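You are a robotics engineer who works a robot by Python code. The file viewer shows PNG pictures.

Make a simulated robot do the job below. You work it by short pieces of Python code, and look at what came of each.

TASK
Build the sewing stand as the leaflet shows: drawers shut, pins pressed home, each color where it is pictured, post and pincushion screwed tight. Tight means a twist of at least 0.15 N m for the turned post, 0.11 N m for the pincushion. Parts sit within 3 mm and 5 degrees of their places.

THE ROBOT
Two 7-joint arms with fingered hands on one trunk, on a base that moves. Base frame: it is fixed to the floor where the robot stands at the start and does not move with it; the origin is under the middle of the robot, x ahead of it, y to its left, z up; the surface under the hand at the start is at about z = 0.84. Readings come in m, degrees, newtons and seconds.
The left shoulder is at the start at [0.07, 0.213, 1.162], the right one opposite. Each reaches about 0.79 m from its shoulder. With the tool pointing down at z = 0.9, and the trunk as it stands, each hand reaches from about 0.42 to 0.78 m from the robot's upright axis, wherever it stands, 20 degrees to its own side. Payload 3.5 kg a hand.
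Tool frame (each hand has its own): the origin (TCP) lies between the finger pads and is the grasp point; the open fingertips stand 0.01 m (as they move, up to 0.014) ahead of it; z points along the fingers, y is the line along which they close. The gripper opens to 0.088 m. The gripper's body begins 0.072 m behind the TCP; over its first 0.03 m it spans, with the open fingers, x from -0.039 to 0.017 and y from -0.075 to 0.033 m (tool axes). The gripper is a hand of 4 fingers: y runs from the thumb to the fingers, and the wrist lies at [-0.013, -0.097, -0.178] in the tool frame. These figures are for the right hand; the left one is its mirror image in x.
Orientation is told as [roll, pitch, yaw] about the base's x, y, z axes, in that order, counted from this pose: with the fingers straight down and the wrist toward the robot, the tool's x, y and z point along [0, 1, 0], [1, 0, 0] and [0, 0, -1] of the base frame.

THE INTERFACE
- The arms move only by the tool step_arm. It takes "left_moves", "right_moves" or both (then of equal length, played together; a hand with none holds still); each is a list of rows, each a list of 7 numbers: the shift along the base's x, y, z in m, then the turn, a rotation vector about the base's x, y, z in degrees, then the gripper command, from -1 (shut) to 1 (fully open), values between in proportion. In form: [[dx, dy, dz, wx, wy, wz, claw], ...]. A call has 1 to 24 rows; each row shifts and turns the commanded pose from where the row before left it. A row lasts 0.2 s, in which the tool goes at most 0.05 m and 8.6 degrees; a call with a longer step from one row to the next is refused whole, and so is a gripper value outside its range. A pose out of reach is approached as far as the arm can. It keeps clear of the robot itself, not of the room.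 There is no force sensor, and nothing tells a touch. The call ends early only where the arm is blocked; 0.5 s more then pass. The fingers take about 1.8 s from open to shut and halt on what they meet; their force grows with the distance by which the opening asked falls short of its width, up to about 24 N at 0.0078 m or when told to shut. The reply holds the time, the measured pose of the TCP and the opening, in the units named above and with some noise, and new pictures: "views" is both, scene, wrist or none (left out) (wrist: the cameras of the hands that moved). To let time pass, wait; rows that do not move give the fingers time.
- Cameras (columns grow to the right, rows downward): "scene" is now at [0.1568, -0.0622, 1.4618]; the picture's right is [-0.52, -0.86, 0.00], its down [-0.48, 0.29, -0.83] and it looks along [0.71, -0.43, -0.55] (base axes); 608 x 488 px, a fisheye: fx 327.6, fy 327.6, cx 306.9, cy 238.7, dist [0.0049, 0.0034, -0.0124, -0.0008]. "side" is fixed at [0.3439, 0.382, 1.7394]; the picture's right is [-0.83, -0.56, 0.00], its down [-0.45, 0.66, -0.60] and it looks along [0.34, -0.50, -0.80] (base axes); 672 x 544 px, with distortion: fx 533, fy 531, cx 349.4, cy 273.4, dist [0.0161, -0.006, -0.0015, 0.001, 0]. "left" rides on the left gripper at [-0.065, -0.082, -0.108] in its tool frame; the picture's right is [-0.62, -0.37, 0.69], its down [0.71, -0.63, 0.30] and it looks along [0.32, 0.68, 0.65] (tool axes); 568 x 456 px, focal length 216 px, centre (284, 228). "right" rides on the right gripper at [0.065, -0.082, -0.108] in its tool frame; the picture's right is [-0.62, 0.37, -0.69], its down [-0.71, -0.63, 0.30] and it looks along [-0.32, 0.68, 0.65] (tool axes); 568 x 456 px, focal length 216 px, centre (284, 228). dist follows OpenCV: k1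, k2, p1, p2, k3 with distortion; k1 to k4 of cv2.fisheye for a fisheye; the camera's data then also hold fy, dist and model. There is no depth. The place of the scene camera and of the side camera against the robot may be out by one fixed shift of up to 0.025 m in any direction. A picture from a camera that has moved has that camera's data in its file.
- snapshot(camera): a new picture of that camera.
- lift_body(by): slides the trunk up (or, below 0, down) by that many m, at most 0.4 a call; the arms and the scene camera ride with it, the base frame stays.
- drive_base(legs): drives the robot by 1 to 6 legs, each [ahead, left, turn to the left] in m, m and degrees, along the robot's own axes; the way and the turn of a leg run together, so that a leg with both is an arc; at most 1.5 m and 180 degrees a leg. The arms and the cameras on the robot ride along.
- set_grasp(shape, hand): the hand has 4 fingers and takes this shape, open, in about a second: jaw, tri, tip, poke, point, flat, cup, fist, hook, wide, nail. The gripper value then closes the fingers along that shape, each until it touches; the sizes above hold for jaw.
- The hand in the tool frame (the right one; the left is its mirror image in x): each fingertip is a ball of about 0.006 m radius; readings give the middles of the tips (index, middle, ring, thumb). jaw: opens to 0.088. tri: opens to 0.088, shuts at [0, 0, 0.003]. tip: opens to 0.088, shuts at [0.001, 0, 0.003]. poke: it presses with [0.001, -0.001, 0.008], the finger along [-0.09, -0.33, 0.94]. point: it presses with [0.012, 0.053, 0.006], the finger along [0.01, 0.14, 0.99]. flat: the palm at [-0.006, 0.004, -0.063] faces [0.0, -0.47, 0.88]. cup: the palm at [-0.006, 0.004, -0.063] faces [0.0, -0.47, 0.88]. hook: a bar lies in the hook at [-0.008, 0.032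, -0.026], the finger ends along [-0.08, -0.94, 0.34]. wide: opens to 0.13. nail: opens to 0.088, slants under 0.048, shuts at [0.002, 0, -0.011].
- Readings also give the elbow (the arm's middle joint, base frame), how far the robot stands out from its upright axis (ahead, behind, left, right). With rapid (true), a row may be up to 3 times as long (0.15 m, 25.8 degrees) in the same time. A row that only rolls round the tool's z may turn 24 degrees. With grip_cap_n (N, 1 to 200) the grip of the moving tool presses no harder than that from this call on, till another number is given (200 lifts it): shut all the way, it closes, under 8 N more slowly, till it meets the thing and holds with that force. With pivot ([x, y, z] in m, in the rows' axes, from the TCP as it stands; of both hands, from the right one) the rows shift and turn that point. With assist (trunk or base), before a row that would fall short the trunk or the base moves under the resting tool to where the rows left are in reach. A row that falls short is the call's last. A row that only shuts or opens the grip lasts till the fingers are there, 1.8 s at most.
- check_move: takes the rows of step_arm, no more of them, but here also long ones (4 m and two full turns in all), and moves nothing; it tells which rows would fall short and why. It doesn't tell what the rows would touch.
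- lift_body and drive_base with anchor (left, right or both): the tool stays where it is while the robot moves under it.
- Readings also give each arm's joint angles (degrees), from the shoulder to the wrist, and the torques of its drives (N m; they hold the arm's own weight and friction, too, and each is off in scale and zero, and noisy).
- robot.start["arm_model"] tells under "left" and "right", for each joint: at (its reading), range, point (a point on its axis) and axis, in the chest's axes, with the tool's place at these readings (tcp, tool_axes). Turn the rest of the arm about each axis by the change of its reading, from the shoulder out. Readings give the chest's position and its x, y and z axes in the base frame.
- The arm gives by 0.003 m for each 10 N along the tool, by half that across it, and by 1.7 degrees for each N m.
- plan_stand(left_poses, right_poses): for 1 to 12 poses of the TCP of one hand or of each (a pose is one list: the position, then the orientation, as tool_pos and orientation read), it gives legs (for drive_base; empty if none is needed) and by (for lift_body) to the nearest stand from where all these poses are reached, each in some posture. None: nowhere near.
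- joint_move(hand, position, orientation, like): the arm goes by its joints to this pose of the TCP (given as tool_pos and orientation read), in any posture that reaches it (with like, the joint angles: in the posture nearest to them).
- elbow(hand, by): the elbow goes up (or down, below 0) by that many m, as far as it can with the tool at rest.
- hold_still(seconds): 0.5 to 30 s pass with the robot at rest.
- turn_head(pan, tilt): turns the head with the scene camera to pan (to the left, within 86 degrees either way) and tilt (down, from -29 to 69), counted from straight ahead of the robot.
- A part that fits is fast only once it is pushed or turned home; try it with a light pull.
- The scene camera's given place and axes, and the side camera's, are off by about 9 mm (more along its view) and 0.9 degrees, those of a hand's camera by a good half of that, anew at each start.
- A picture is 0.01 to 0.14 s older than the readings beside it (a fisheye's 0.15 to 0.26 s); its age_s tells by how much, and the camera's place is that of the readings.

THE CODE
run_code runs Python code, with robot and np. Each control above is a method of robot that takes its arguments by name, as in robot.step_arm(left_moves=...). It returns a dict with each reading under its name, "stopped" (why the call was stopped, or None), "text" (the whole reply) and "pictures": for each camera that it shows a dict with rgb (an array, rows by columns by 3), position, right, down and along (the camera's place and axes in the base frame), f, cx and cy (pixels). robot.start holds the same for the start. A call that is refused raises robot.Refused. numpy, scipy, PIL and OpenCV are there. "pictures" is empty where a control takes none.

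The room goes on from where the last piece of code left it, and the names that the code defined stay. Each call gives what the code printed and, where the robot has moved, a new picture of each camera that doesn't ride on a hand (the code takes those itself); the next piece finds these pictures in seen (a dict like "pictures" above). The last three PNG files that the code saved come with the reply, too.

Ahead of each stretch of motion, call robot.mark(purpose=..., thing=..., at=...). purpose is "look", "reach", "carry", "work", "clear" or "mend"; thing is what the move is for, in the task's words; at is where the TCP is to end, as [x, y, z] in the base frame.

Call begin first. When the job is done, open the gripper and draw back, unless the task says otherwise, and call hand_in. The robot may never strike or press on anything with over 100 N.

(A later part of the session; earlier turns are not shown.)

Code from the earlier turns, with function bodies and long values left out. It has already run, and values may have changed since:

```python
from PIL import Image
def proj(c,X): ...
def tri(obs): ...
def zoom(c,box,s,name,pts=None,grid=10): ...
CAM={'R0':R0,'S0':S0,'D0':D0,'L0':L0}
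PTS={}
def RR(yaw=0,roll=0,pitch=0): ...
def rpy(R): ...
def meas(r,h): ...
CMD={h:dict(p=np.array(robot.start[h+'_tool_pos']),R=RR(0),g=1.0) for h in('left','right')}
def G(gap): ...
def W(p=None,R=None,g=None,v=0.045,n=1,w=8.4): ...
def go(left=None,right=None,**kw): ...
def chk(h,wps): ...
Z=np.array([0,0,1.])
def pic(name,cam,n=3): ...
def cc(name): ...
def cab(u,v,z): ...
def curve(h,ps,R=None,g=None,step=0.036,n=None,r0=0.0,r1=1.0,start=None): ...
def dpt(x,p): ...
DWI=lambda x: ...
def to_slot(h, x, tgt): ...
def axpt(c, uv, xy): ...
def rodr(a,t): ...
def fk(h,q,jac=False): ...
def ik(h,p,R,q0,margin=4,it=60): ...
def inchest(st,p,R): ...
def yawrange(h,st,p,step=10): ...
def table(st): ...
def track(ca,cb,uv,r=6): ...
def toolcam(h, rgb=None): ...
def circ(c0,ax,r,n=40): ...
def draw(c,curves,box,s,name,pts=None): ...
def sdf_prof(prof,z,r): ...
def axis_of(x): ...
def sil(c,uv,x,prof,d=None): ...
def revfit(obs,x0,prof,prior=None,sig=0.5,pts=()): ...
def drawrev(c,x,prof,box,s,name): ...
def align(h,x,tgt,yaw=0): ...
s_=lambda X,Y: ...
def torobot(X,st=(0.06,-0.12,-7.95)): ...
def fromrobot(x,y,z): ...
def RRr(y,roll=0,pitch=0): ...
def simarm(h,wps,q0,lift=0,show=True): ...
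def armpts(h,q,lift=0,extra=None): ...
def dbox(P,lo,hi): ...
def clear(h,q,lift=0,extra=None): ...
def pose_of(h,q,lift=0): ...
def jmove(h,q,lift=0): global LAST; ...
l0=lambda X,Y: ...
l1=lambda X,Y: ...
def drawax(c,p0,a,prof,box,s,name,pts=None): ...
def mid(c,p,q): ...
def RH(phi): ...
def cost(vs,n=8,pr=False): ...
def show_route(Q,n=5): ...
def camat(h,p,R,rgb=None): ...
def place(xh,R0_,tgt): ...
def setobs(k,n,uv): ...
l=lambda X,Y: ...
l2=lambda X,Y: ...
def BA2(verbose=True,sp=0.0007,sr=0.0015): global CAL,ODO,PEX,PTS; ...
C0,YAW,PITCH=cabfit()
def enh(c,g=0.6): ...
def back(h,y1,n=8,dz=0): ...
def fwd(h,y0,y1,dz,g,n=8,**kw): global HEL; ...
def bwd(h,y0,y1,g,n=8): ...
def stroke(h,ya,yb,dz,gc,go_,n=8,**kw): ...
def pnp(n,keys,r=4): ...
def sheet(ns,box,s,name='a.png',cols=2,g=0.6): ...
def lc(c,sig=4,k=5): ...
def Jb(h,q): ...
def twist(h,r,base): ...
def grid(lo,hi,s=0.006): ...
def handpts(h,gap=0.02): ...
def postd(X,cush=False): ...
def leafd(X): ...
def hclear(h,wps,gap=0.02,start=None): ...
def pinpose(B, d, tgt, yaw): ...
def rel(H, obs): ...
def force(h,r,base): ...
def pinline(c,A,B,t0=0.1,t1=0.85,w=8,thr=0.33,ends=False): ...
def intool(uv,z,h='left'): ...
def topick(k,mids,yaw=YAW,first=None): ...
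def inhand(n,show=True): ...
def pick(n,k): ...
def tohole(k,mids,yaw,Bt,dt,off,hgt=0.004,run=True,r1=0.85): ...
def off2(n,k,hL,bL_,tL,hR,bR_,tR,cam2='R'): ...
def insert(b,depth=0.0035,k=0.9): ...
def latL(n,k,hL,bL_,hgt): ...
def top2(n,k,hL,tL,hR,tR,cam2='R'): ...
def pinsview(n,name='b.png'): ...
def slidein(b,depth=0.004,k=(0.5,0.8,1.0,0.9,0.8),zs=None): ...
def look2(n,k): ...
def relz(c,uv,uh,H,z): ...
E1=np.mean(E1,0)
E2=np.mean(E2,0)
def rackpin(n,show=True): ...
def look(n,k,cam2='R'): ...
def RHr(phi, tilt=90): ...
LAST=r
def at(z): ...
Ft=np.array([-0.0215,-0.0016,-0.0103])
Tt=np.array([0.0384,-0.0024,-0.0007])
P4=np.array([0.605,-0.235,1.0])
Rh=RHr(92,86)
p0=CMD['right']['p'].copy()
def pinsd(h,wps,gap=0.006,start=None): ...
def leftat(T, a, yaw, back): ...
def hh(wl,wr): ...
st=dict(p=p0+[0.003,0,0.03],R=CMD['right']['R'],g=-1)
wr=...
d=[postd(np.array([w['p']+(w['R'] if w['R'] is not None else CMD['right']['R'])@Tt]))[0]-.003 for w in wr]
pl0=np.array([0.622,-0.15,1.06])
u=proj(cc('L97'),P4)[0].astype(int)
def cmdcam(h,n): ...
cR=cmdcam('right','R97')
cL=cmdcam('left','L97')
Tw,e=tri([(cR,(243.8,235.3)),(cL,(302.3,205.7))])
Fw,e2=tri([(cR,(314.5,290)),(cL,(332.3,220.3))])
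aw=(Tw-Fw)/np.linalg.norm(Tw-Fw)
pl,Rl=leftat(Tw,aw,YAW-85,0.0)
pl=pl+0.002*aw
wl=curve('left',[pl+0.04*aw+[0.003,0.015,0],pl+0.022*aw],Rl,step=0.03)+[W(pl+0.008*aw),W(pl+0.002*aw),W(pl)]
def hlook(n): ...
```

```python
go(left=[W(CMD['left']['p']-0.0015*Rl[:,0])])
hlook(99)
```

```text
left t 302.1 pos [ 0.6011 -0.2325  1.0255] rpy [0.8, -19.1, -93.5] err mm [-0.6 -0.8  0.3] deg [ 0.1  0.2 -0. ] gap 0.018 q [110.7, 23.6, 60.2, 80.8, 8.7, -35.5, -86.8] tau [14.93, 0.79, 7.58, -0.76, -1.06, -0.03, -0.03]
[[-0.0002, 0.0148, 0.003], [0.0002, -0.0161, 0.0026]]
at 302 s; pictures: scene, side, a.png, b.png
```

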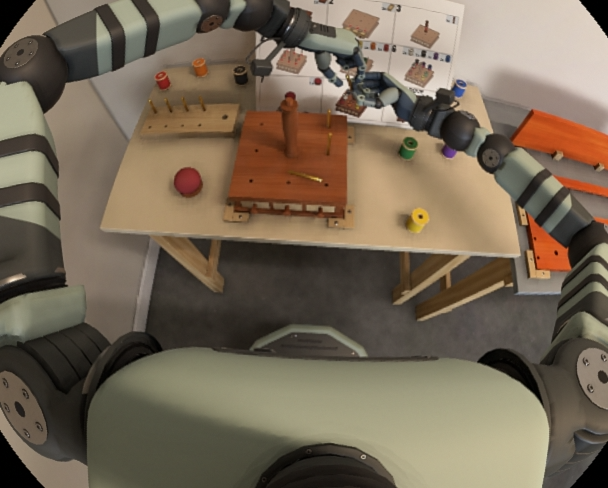

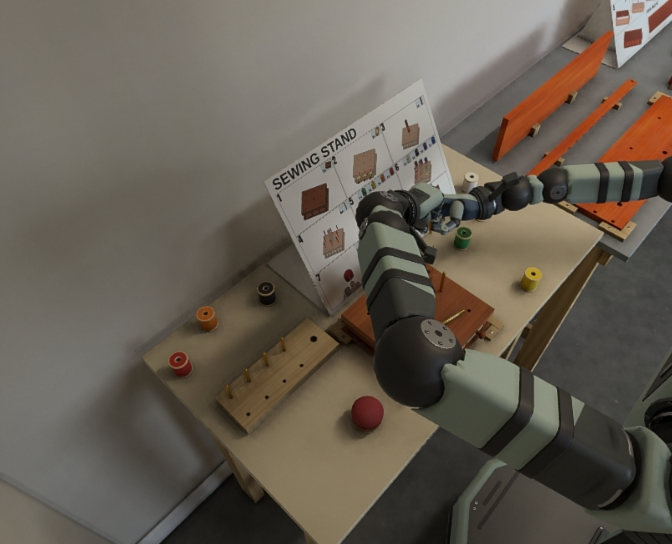

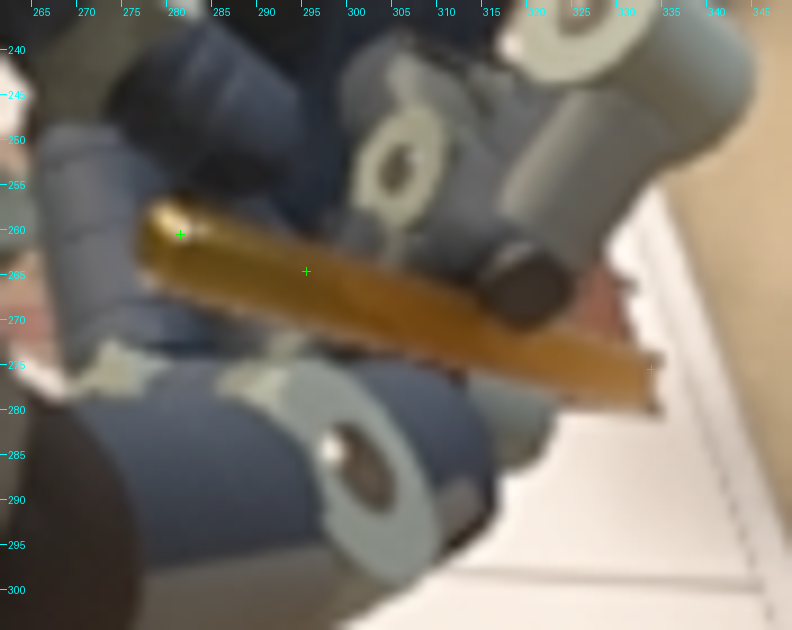

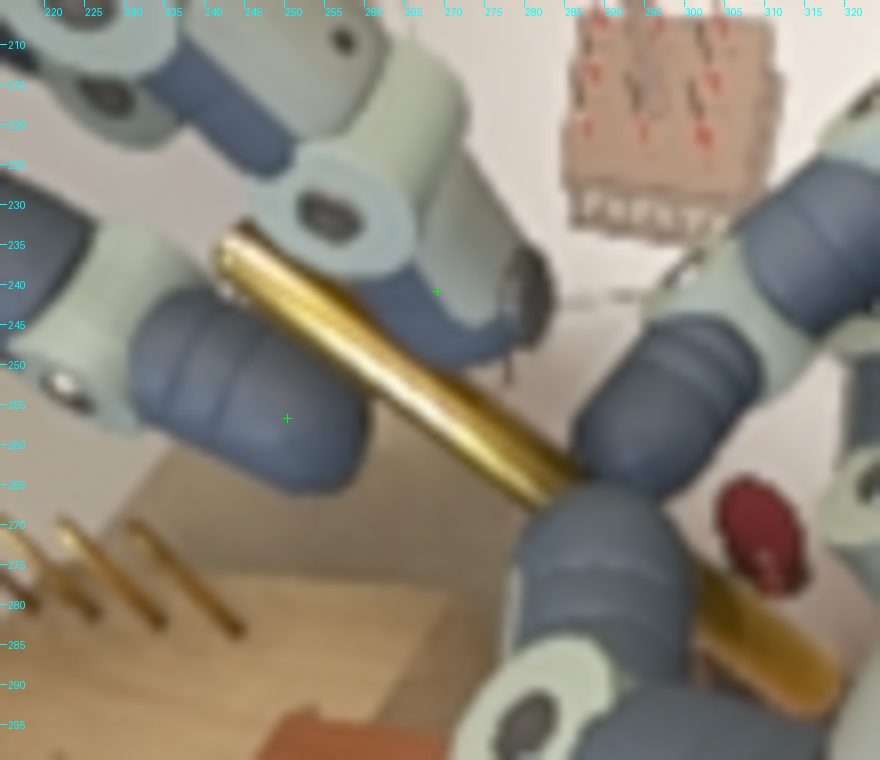

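```python
go(left=[W(g=G(0.0013))],grip_cap_n=6)
hlook(100); sheet(['L75','L100'],(265,240,345,305),6,'a.png',g=0.8)
```

```text
left t 303.6 pos [ 0.6011 -0.2324  1.0255] rpy [0.8, -19.1, -93.5] err mm [-0.6 -0.7  0.3] deg [ 0.1  0.2 -0. ] gap 0.0006 q [110.7, 23.6, 60.2, 80.8, 8.7, -35.5, -86.8] tau [14.57, 0.49, 7.4, -1.29, -1.08, -0.08, -0.07]
[[-0.002, 0.0068, 0.0033], [0.0, -0.0067, 0.0023]]
at 304 s; pictures: scene, side, b.png, a.png
```

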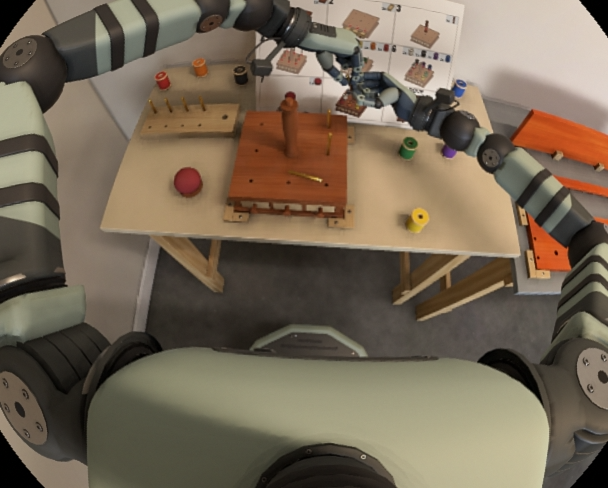

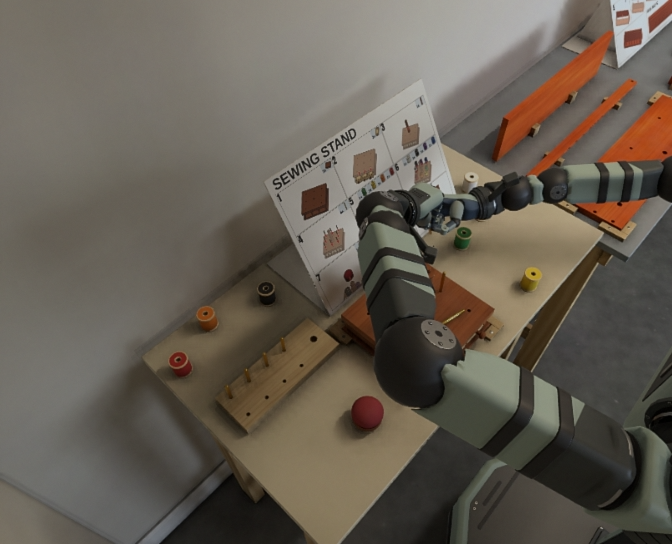

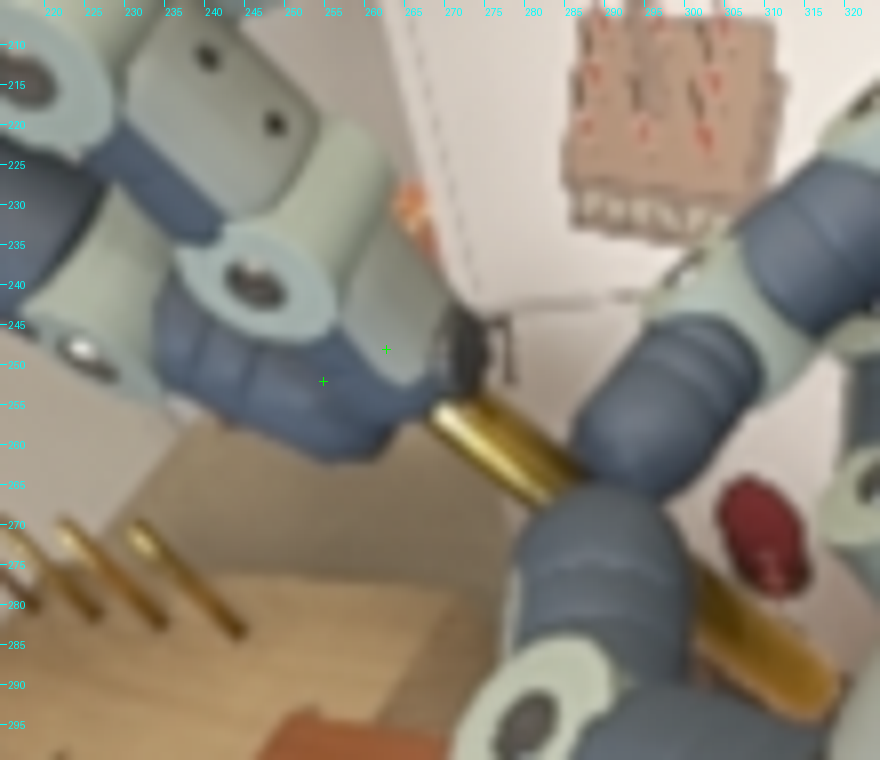

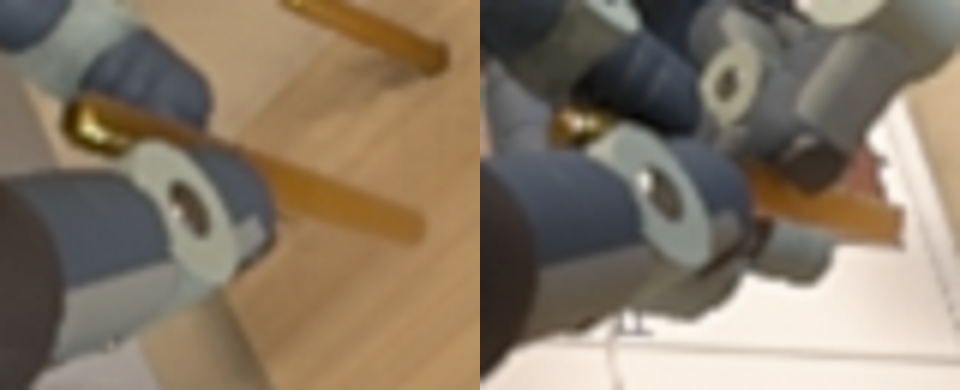

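```python
p0=CMD['right']['p'].copy(); pv=np.array([0.52,-0.32,0.965])
b1=p0-0.02*Rh[:,2]
wr=[W(g=G(0.018)),W(b1)]+curve('right',[p0-0.05*Rh[:,2]+[-0.005,0,0.002],[0.56,-0.32,0.995],pv],RR(50),step=0.02,r0=0.1,start=dict(p=b1,R=Rh,g=G(0.018)))
print(len(wr)); hh([W()],wr); pinsd('right',wr,.018)
robot.mark(purpose='clear',thing='pin',at=[float(v) for v in pv]); go(right=wr)
pic('L101','left',4); pic('R101','right',4); print(LAST['left_fingertips'],LAST['left_finger_gap'])
zoom(enh(cc('L101'),.8),(265,240,355,305),9,'a.png',grid=5)
u=proj(cc('R101'),CMD['left']['p'])[0].astype(int); zoom(enh(cc('R101'),.8),(u[0]-60,u[1]-30,u[0]+30,u[1]+50),9,'b.png',grid=5); print(proj(cc('R101'),PTS['BM']))
```

```text
15
hands [ 4  8  9 11 14 19 29 38 49 50 43 41 44 47 49]
pins [19 38 47 58 69 79 87 92 97 98 99 95 92 89 82]
right t 308.2 pos [ 0.5209 -0.319   0.9645] rpy [-0.3, -0.1, 49.8] err mm [ 0.9  1.  -0.5] deg [-0.1 -0.3 -0.2] gap 0.0178 q [103.7, 52.0, 80.0, 111.8, 50.4, -5.3, -84.3] tau [11.62, -1.83, 5.91, -0.51, -0.97, -0.05, 0.13]
[[-0.0006, 0.0083, 0.0033], [0.0071, -0.003, -0.0443], [0.0209, -0.005, -0.0503], [0.0002, -0.0058, 0.0032]] 0.0
[[286.2375 153.5246]]
at 308 s; pictures: scene, side, a.png, b.png
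```

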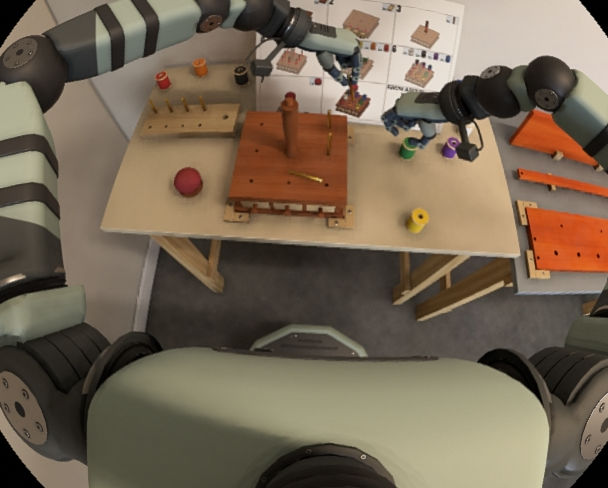

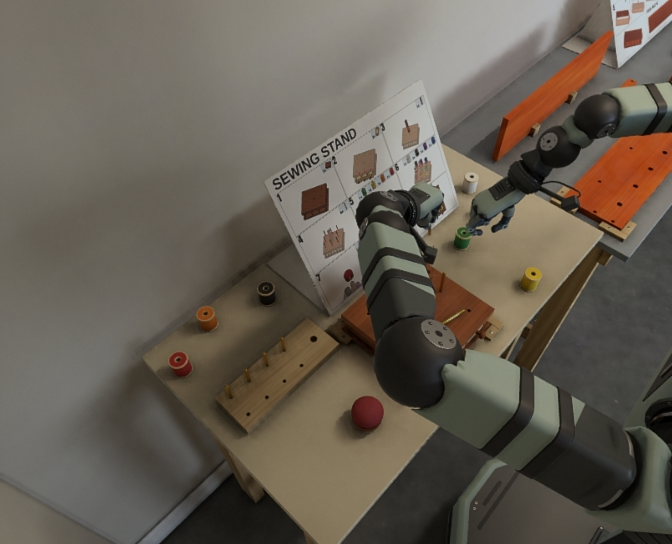

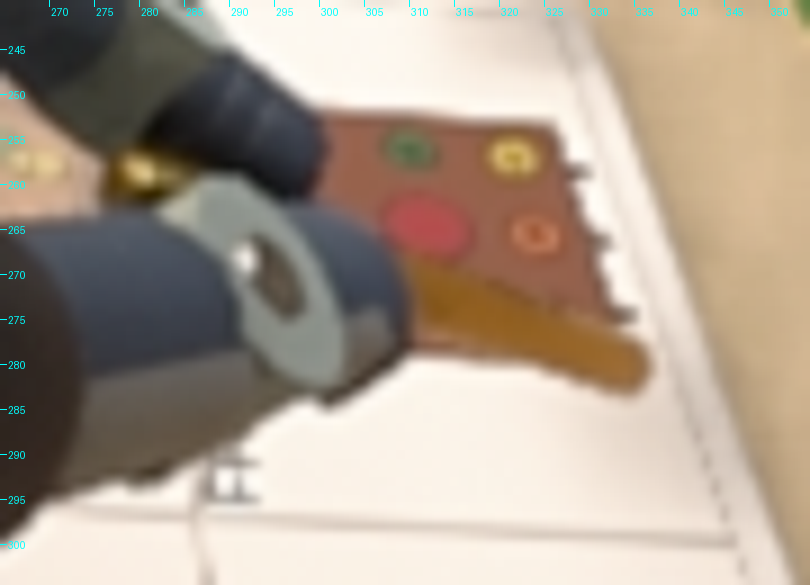

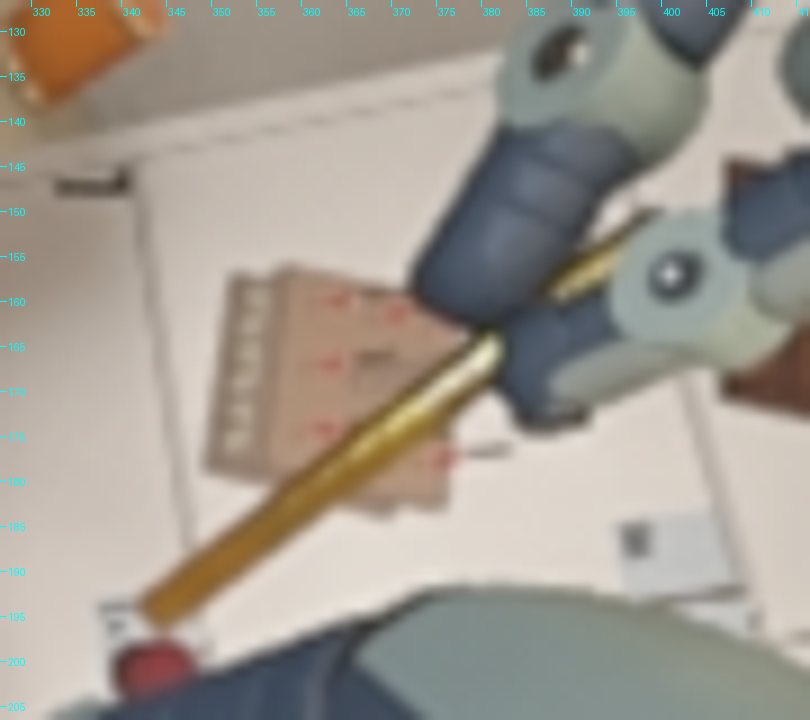

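```python
cR=cmdcam('right','R101'); cL=camat('left',CMD['left']['p'],CMD['left']['R'],CAM['L101']['rgb'])
Tw,e=tri([(cR,(399.0,151.8)),(cL,(280.0,260.3))]); Fw,e2=tri([(cR,(343.2,194.6)),(cL,(334,280.3))]); RL=CMD['left']['R']; pL=CMD['left']['p']
Tl=RL.T@(Tw-pL); Bl=RL.T@(Fw-pL); print(Tl,e,Bl,e2,np.linalg.norm(Tw-Fw)); dt=(Bl-Tl)/np.linalg.norm(Bl-Tl); print(dt)
Bt=np.array([0.001,0.001,0.003])+dt*0.046; print(Bt,proj(toolcam('left'),Bt))
Bt=intool((334,280.3),Bt[2]); print(Bt)
wl=tohole('BM',[pL+[0.008,0.03,-0.012],cab(.07,-.012,.088)],YAW-90,Bt,dt,np.array([0,.0005,0]),hgt=0.004,run=False,r1=0.8); pinsd('left',wl)
```

```text
[ 0.0008  0.0023 -0.009 ] [array([-0.4, -0. ]), array([-0.4, -0.1])] [ 0.0013 -0.0026  0.0501] [array([0.2, 0. ]), array([0.3, 0.1])] 0.05928435993927519
[ 0.0086 -0.083   0.9965]
[ 0.0014 -0.0028  0.0488] [[333.5004 280.3689]]
[ 0.001  -0.003   0.0488]
6 [ 0.6153 -0.142   0.9531]
post [32 36 36 32 32 32] leaflet min 93
 pin BR 13
pins [47 40 40 41 37 37]
at 308 s; pictures: none, as the robot has not moved
```

```python
def look(n,k,cam2='R'):
    pic('L%d'%n,'left',4); pic(cam2+'%d'%n,{'R':'right','S':'scene','D':'side'}[cam2],4)
    cL=cc('L%d'%n); cR=cc(cam2+'%d'%n); H=PTS[k]; import os
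    def zz(*a,**kw): zoom(*a[:3],'/tmp/_z.bmp',**kw); return Image.open('/tmp/_z.bmp').copy()
    u=proj(cR,H)[0].astype(int); y0=max(0,u[1]-18); y1=max(0,u[1]-55)
    M=Image.new('RGB',(1010,780)); M.paste(zz(enh(cL,.6),(318,265,346,291),18,grid=2),(0,0)); M.paste(zz(enh(cR,.6),(u[0]-10,y0,u[0]+18,y0+26),18,grid=2),(506,0))
    M.paste(zz(enh(cL,.7),(268,243,348,305),5,grid=10),(0,470)); M.paste(zz(enh(cR,.7),(u[0]-15,y1,u[0]+85,y1+62),5,grid=10),(506,470)); M.save('a.png')
    ft=LAST['left_fingertips']; print(ft[0],ft[3],'hole px',np.round(proj(cL,H),1),np.round(proj(cR,H),1))
robot.mark(purpose='carry',thing='pin',at=[0.6153,-0.142,0.945]); go(left=wl)
look(102,'BM')
```

```text
left t 309.8 pos [ 0.6148 -0.1423  0.9542] rpy [-0.7, -4.8, -98.3] err mm [-0.5 -0.3  1.1] deg [-0.   0.2  0. ] gap 0.0 q [112.7, 22.6, 45.7, 76.6, 11.5, -45.2, -96.5] tau [14.64, -0.46, 6.68, -1.99, -0.89, -0.2, -0.03]
[-0.0006, 0.0083, 0.0033] [0.0002, -0.0058, 0.0032] hole px [[336.5 280.1]] [[286.  153.9]]
at 310 s; pictures: scene, side, a.png
```

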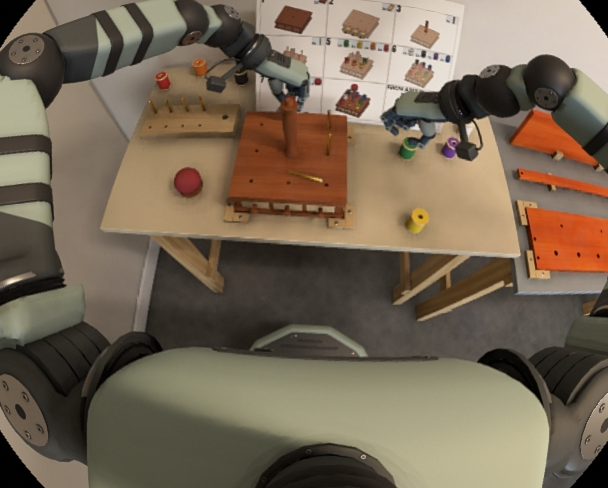

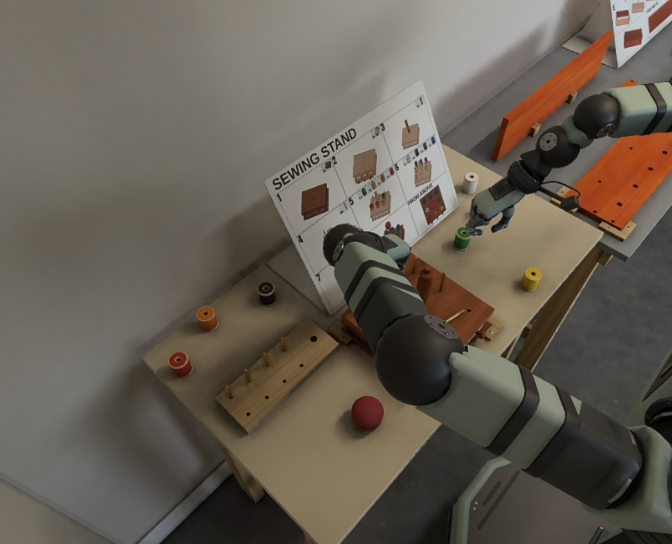

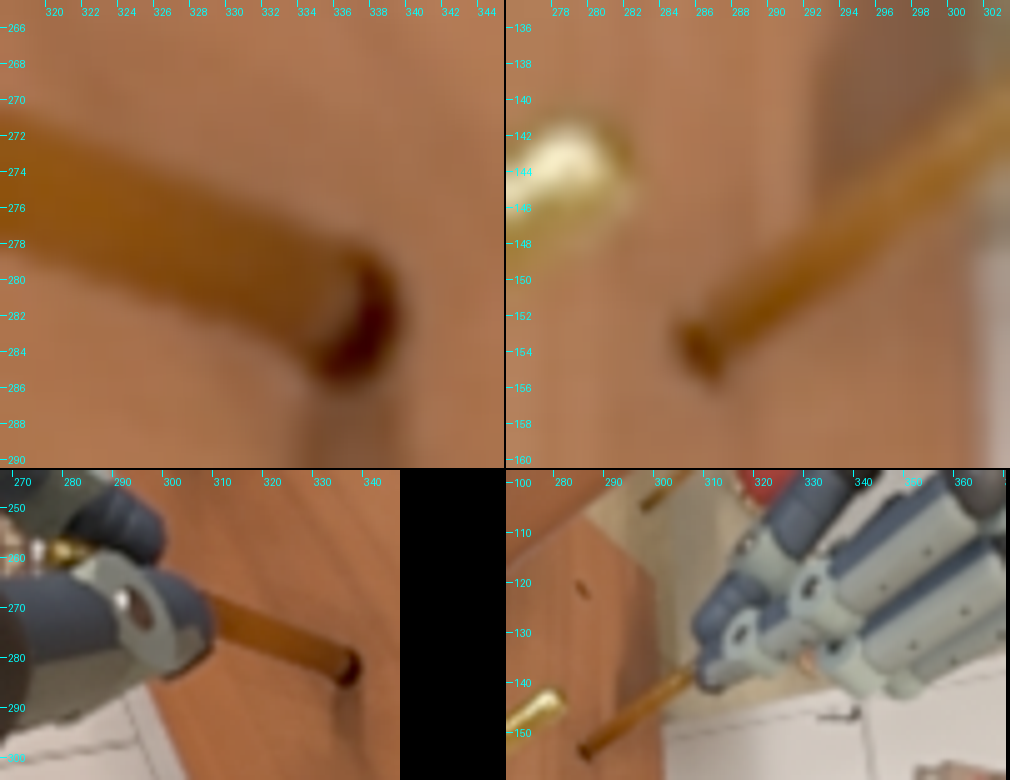

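```python
def off1(n,k,hL,bL_,hR,bR_,cam2='R'):
    b,e=rel(PTS[k],[(cc('L%d'%n),bL_,hL),(cc(cam2+'%d'%n),bR_,hR)]); print('bottom',np.round(b*1000,1),e); return b
b=off1(102,'BM',(336.6,282.0),(334.2,280.4),(286.2,154.0),(288.2,152.4))
```

```text
bottom [-0.4  0.   4.2] [array([-0.3,  0.1]), array([-0.1, -0.1])]
at 310 s; pictures: none, as the robot has not moved
```

```python
tau=np.array(LAST['left_joint torques']); p1=CMD['left']['p'].copy()
go(left=[W(p1+[0.0003,0,-0.0052])]); force('left',LAST,tau); look(103,'BM')
```

```text
left t 310.5 pos [ 0.6155 -0.1411  0.9477] rpy [-0.7, -4.8, -98.3] err mm [-0.1  0.9 -0.2] deg [-0.   0.2  0. ] gap 0.0 q [112.0, 22.3, 45.5, 76.0, 11.1, -45.1, -96.7] tau [14.98, 0.62, 6.0, -1.33, -0.81, -0.08, -0.11]
F [ 0.6  0.7 -0.3] res [-0.8 -1.5  0.8 -2.3  0.7 -0.1  1.4]
[-0.0006, 0.0083, 0.0033] [0.0002, -0.0058, 0.0032] hole px [[335.5 278.7]] [[285.9 153.9]]
at 310 s; pictures: scene, side, a.png
```

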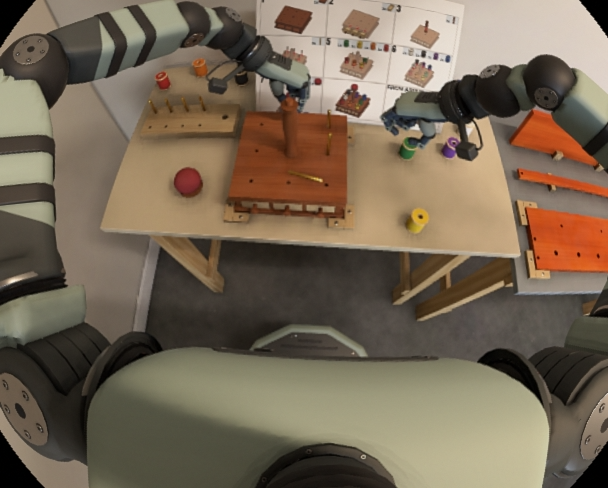

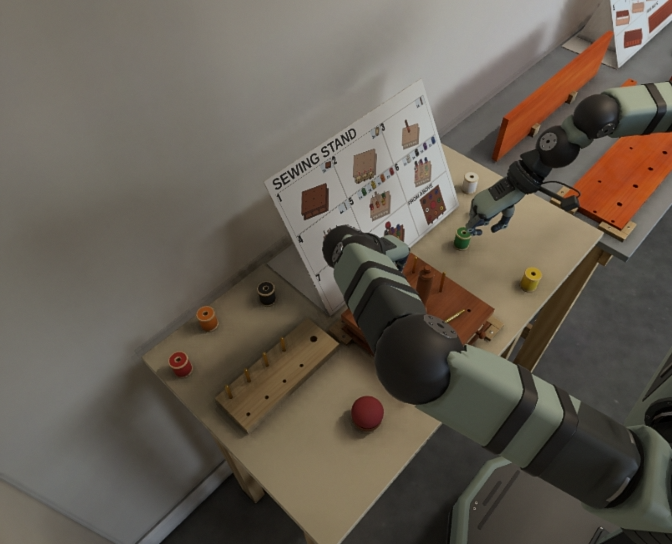

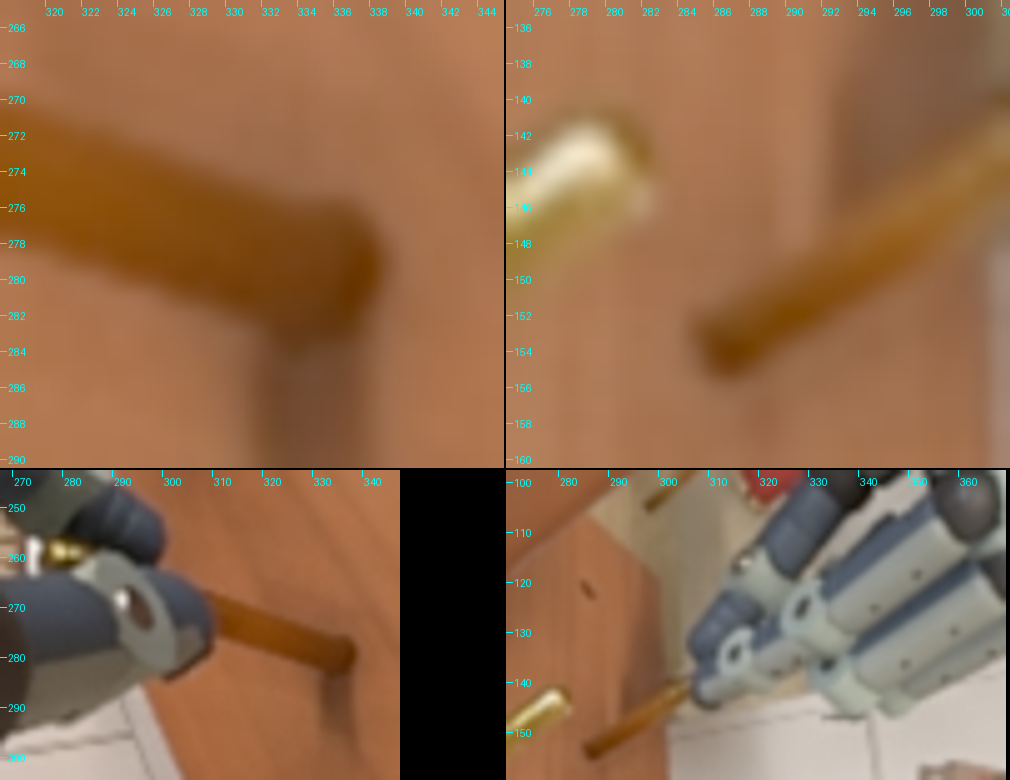

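```python
p1=CMD['left']['p'].copy()
go(left=[W(p1+[0,-0.0005,-0.0033],n=2)]); force('left',LAST,tau); look(104,'BM')
```

```text
left t 311.4 pos [ 0.6166 -0.1422  0.946 ] rpy [-0.6, -4.8, -98.3] err mm [1.  0.3 1.4] deg [-0.   0.1  0.1] gap 0.0 q [110.7, 22.9, 48.1, 75.6, 14.5, -44.7, -99.0] tau [13.55, -0.57, 5.63, -1.14, -0.66, -0.1, -0.03]
F [-0.1 -0.4 -2.8] res [-0.5 -0.4  0.7 -1.   0.3 -0.4 -0.5]
[-0.0009, 0.0069, 0.0035] [-0.0013, -0.0058, 0.003] hole px [[332.8 279. ]] [[286. 154.]]
at 311 s; pictures: scene, side, a.png
```

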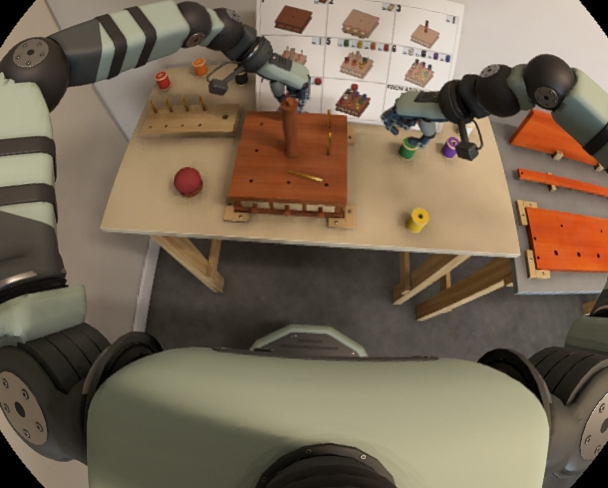

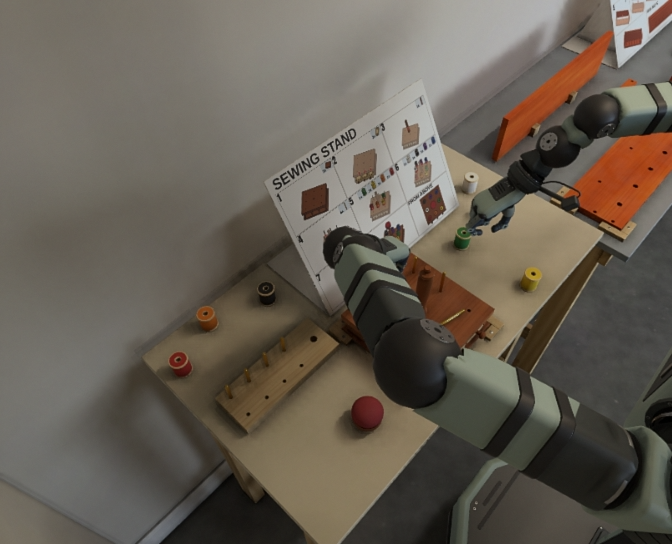

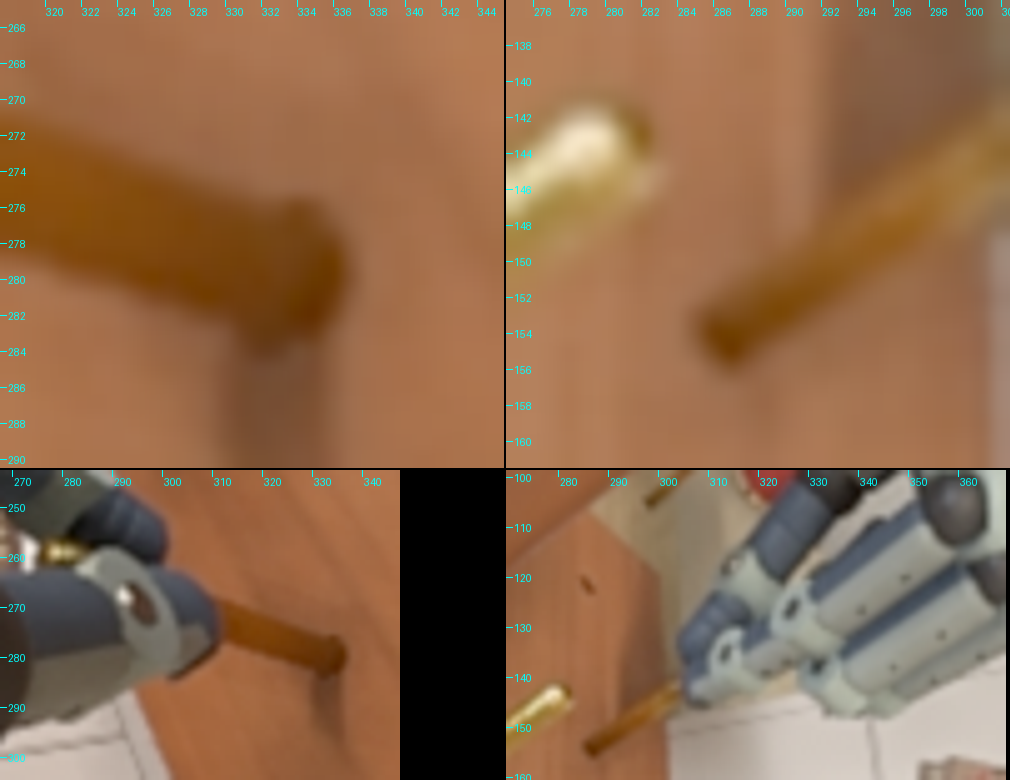

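```python
DONE=['BR','MR','BM']
e3=(E2-E1)/np.linalg.norm(E2-E1); yaw3=np.degrees(np.arctan2(e3[1],e3[0]))-90; R3=RR(yaw3); g3=E1+0.020*e3; h3=g3+0.04*Z
p0=CMD['left']['p'].copy(); st=dict(p=p0+0.024*Z,R=CMD['left']['R'],g=G(0.019))
wl=[W(g=G(0.019)),W(p0+0.012*Z),W(st['p'])]+curve('left',[cab(.068,.04,.09),cab(.04,.10,.10),cab(0,.13,.10)],RR(YAW-85),step=0.025,start=st)
wr=[W(n=3)]+curve('right',[[0.485,-0.25,0.975],h3+[-0.006,-0.01,0.015],h3],R3,g=G(0.016),step=0.025)
hclear('left',wl,.019); hclear('right',wr,.016); pinsd('right',wr,.016); hh(wl,wr)
robot.mark(purpose='mend',thing='pin',at=[float(v) for v in g3]); go(left=wl,right=wr)
print(LAST['right_fingertips'])
pic('R105','right',8); pic('L105','left',8)
tc=toolcam('right',CAM['R105']['rgb']); zoom(enh(tc,.8),(195,225,305,320),9,'a.png',grid=5)
u=proj(cc('L105'),g3)[0].astype(int); zoom(enh(cc('L105'),.8),(u[0]-90,u[1]-50,u[0]+40,u[1]+70),7,'b.png')
```

```text
post [31 32 32 35 36 35 34 39 47 56 64 71] leaflet min 89
post [127 116 106  93  77  58  40  27  21  17] leaflet min 153
pins [82 76 68 58 47 36 30 26 25 22]
hands [110 108 109 113 118 123 124 120 114 109 102  82]
left t 316.3 pos [ 0.5705 -0.0054  0.9989] rpy [-0.4, 0.0, -93.6] err mm [ 1.  -0.2 -1.3] deg [ 0.   0.4 -0.2] gap 0.0196 q [132.9, 41.9, 35.3, 97.6, 22.1, -44.4, -103.3] tau [11.5, -3.19, 6.61, -1.42, -0.8, -0.23, -0.09]
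right t 316.3 pos [ 0.4916 -0.1623  0.9438] rpy [-0.2, 0.0, -22.3] err mm [1.1 1.5 0.6] deg [-0.2  0.1  0.1] gap 0.0169 q [125.1, -10.7, 62.2, 111.2, 72.0, 6.3, 42.4] tau [10.91, 3.03, 3.68, -2.38, 0.57, 0.15, 0.06]
[[0.0013, 0.0137, -0.0096], [-0.0076, -0.003, -0.0403], [-0.0211, -0.006, -0.0469], [0.002, -0.0148, -0.0105]]
at 316 s; pictures: scene, side, a.png, b.png
```

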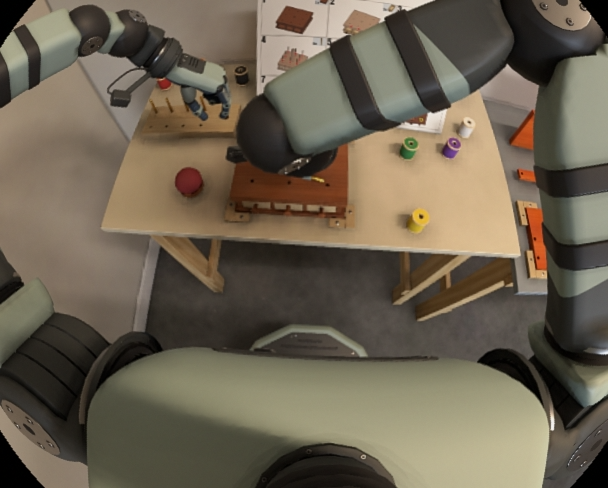

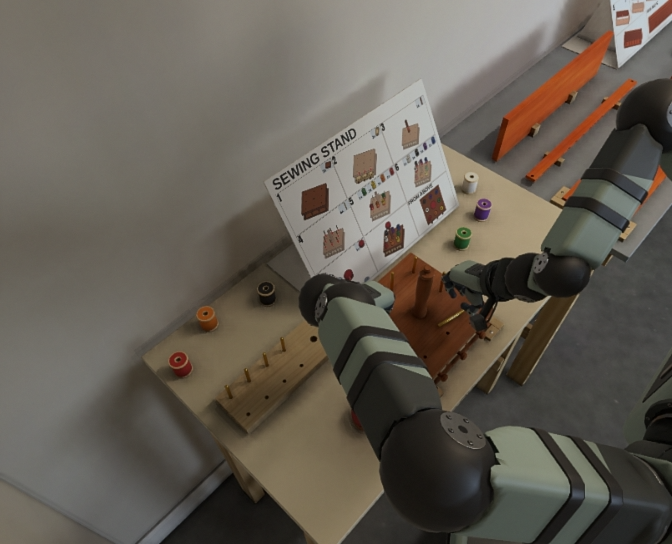

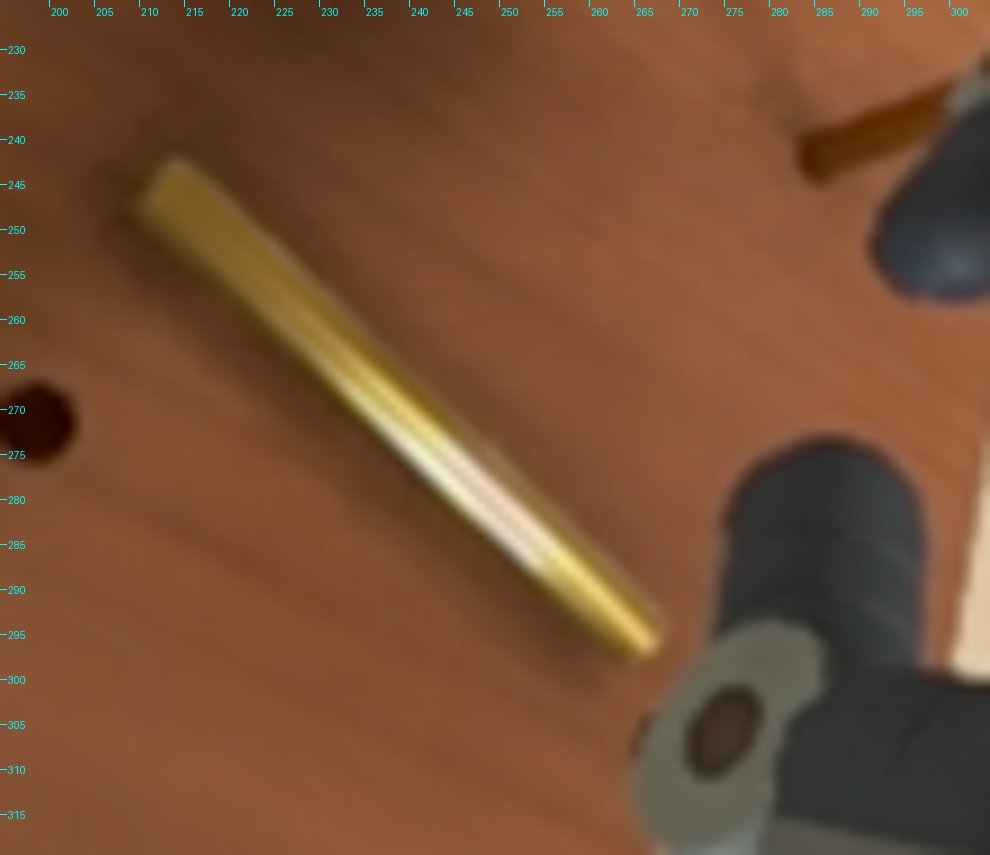

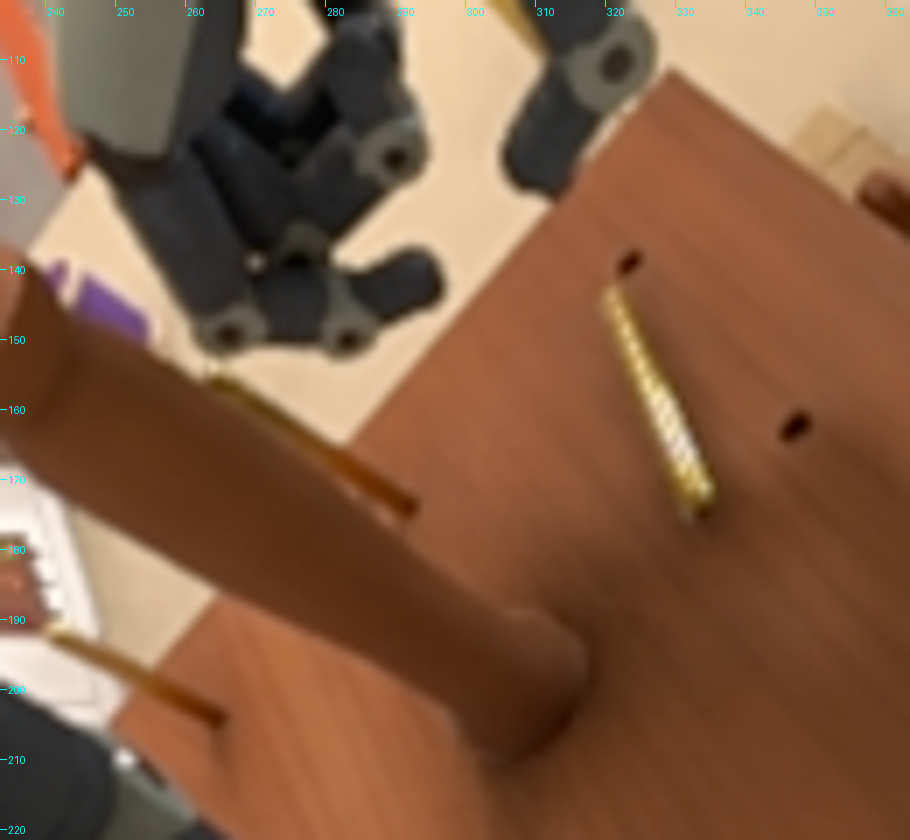

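```python
import inspect
pic('R106','right',8)
zoom(enh(CAM['R106'],.7),(200,232,280,308),11,'a.png',grid=5)
print([k for k in CAM.keys()][-60:])
```

```text
['L75', 'L76', 'R76', 'L77', 'R77', 'L78', 'R78', 'L79', 'R79', 'L80', 'R80', 'L81', 'R81', 'L82', 'L83', 'R83', 'L84', 'R84', 'L85', 'R85', 'R86', 'L86', 'D86', 'R87', 'L88', 'L89', 'L90', 'R90', 'L91', 'R91', 'S91', 'R92', 'L92', 'R93', 'L93', 'R94', 'R95', 'R96', 'L96', 'S96', 'D96', 'R97', 'L97', 'R98', 'L98', 'R99', 'L99', 'R100', 'L100', 'L101', 'R101', 'L102', 'R102', 'L103', 'R103', 'L104', 'R104', 'R105', 'L105', 'R106']
at 316 s; pictures: a.png
```

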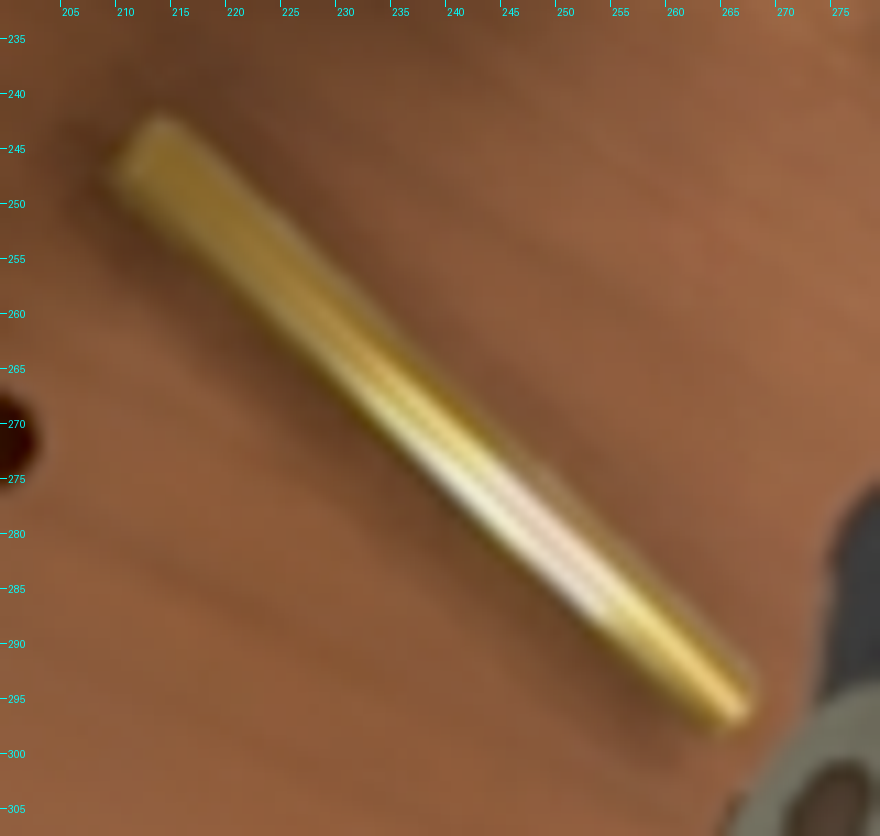

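```python
sheet(['R92','R93','R94','R106'],(195,215,300,315),5,'a.png',cols=2,g=0.7)
pic('D106','side',6); pic('S106','scene',6); pic('L106','left',6)
for n in ['D106','S106','L106','R106']:
    print(n,np.round(proj(cc(n),[[0.4829,-0.1823,0.9032],[0.5061,-0.1259,0.9032]]),1))
Image.fromarray(CAM['R106']['rgb']).resize((1136,912),Image.BICUBIC).save('b.png')
```

```text
D106 [[464.3 309.9]
 [438.5 325.3]]
S106 [[323.2 181.4]
 [289.8 172.3]]
L106 [[321.3 143. ]
 [333.3 173.6]]
R106 [[267.5 296.5]
 [214.1 244.9]]
at 316 s; pictures: a.png, b.png
```

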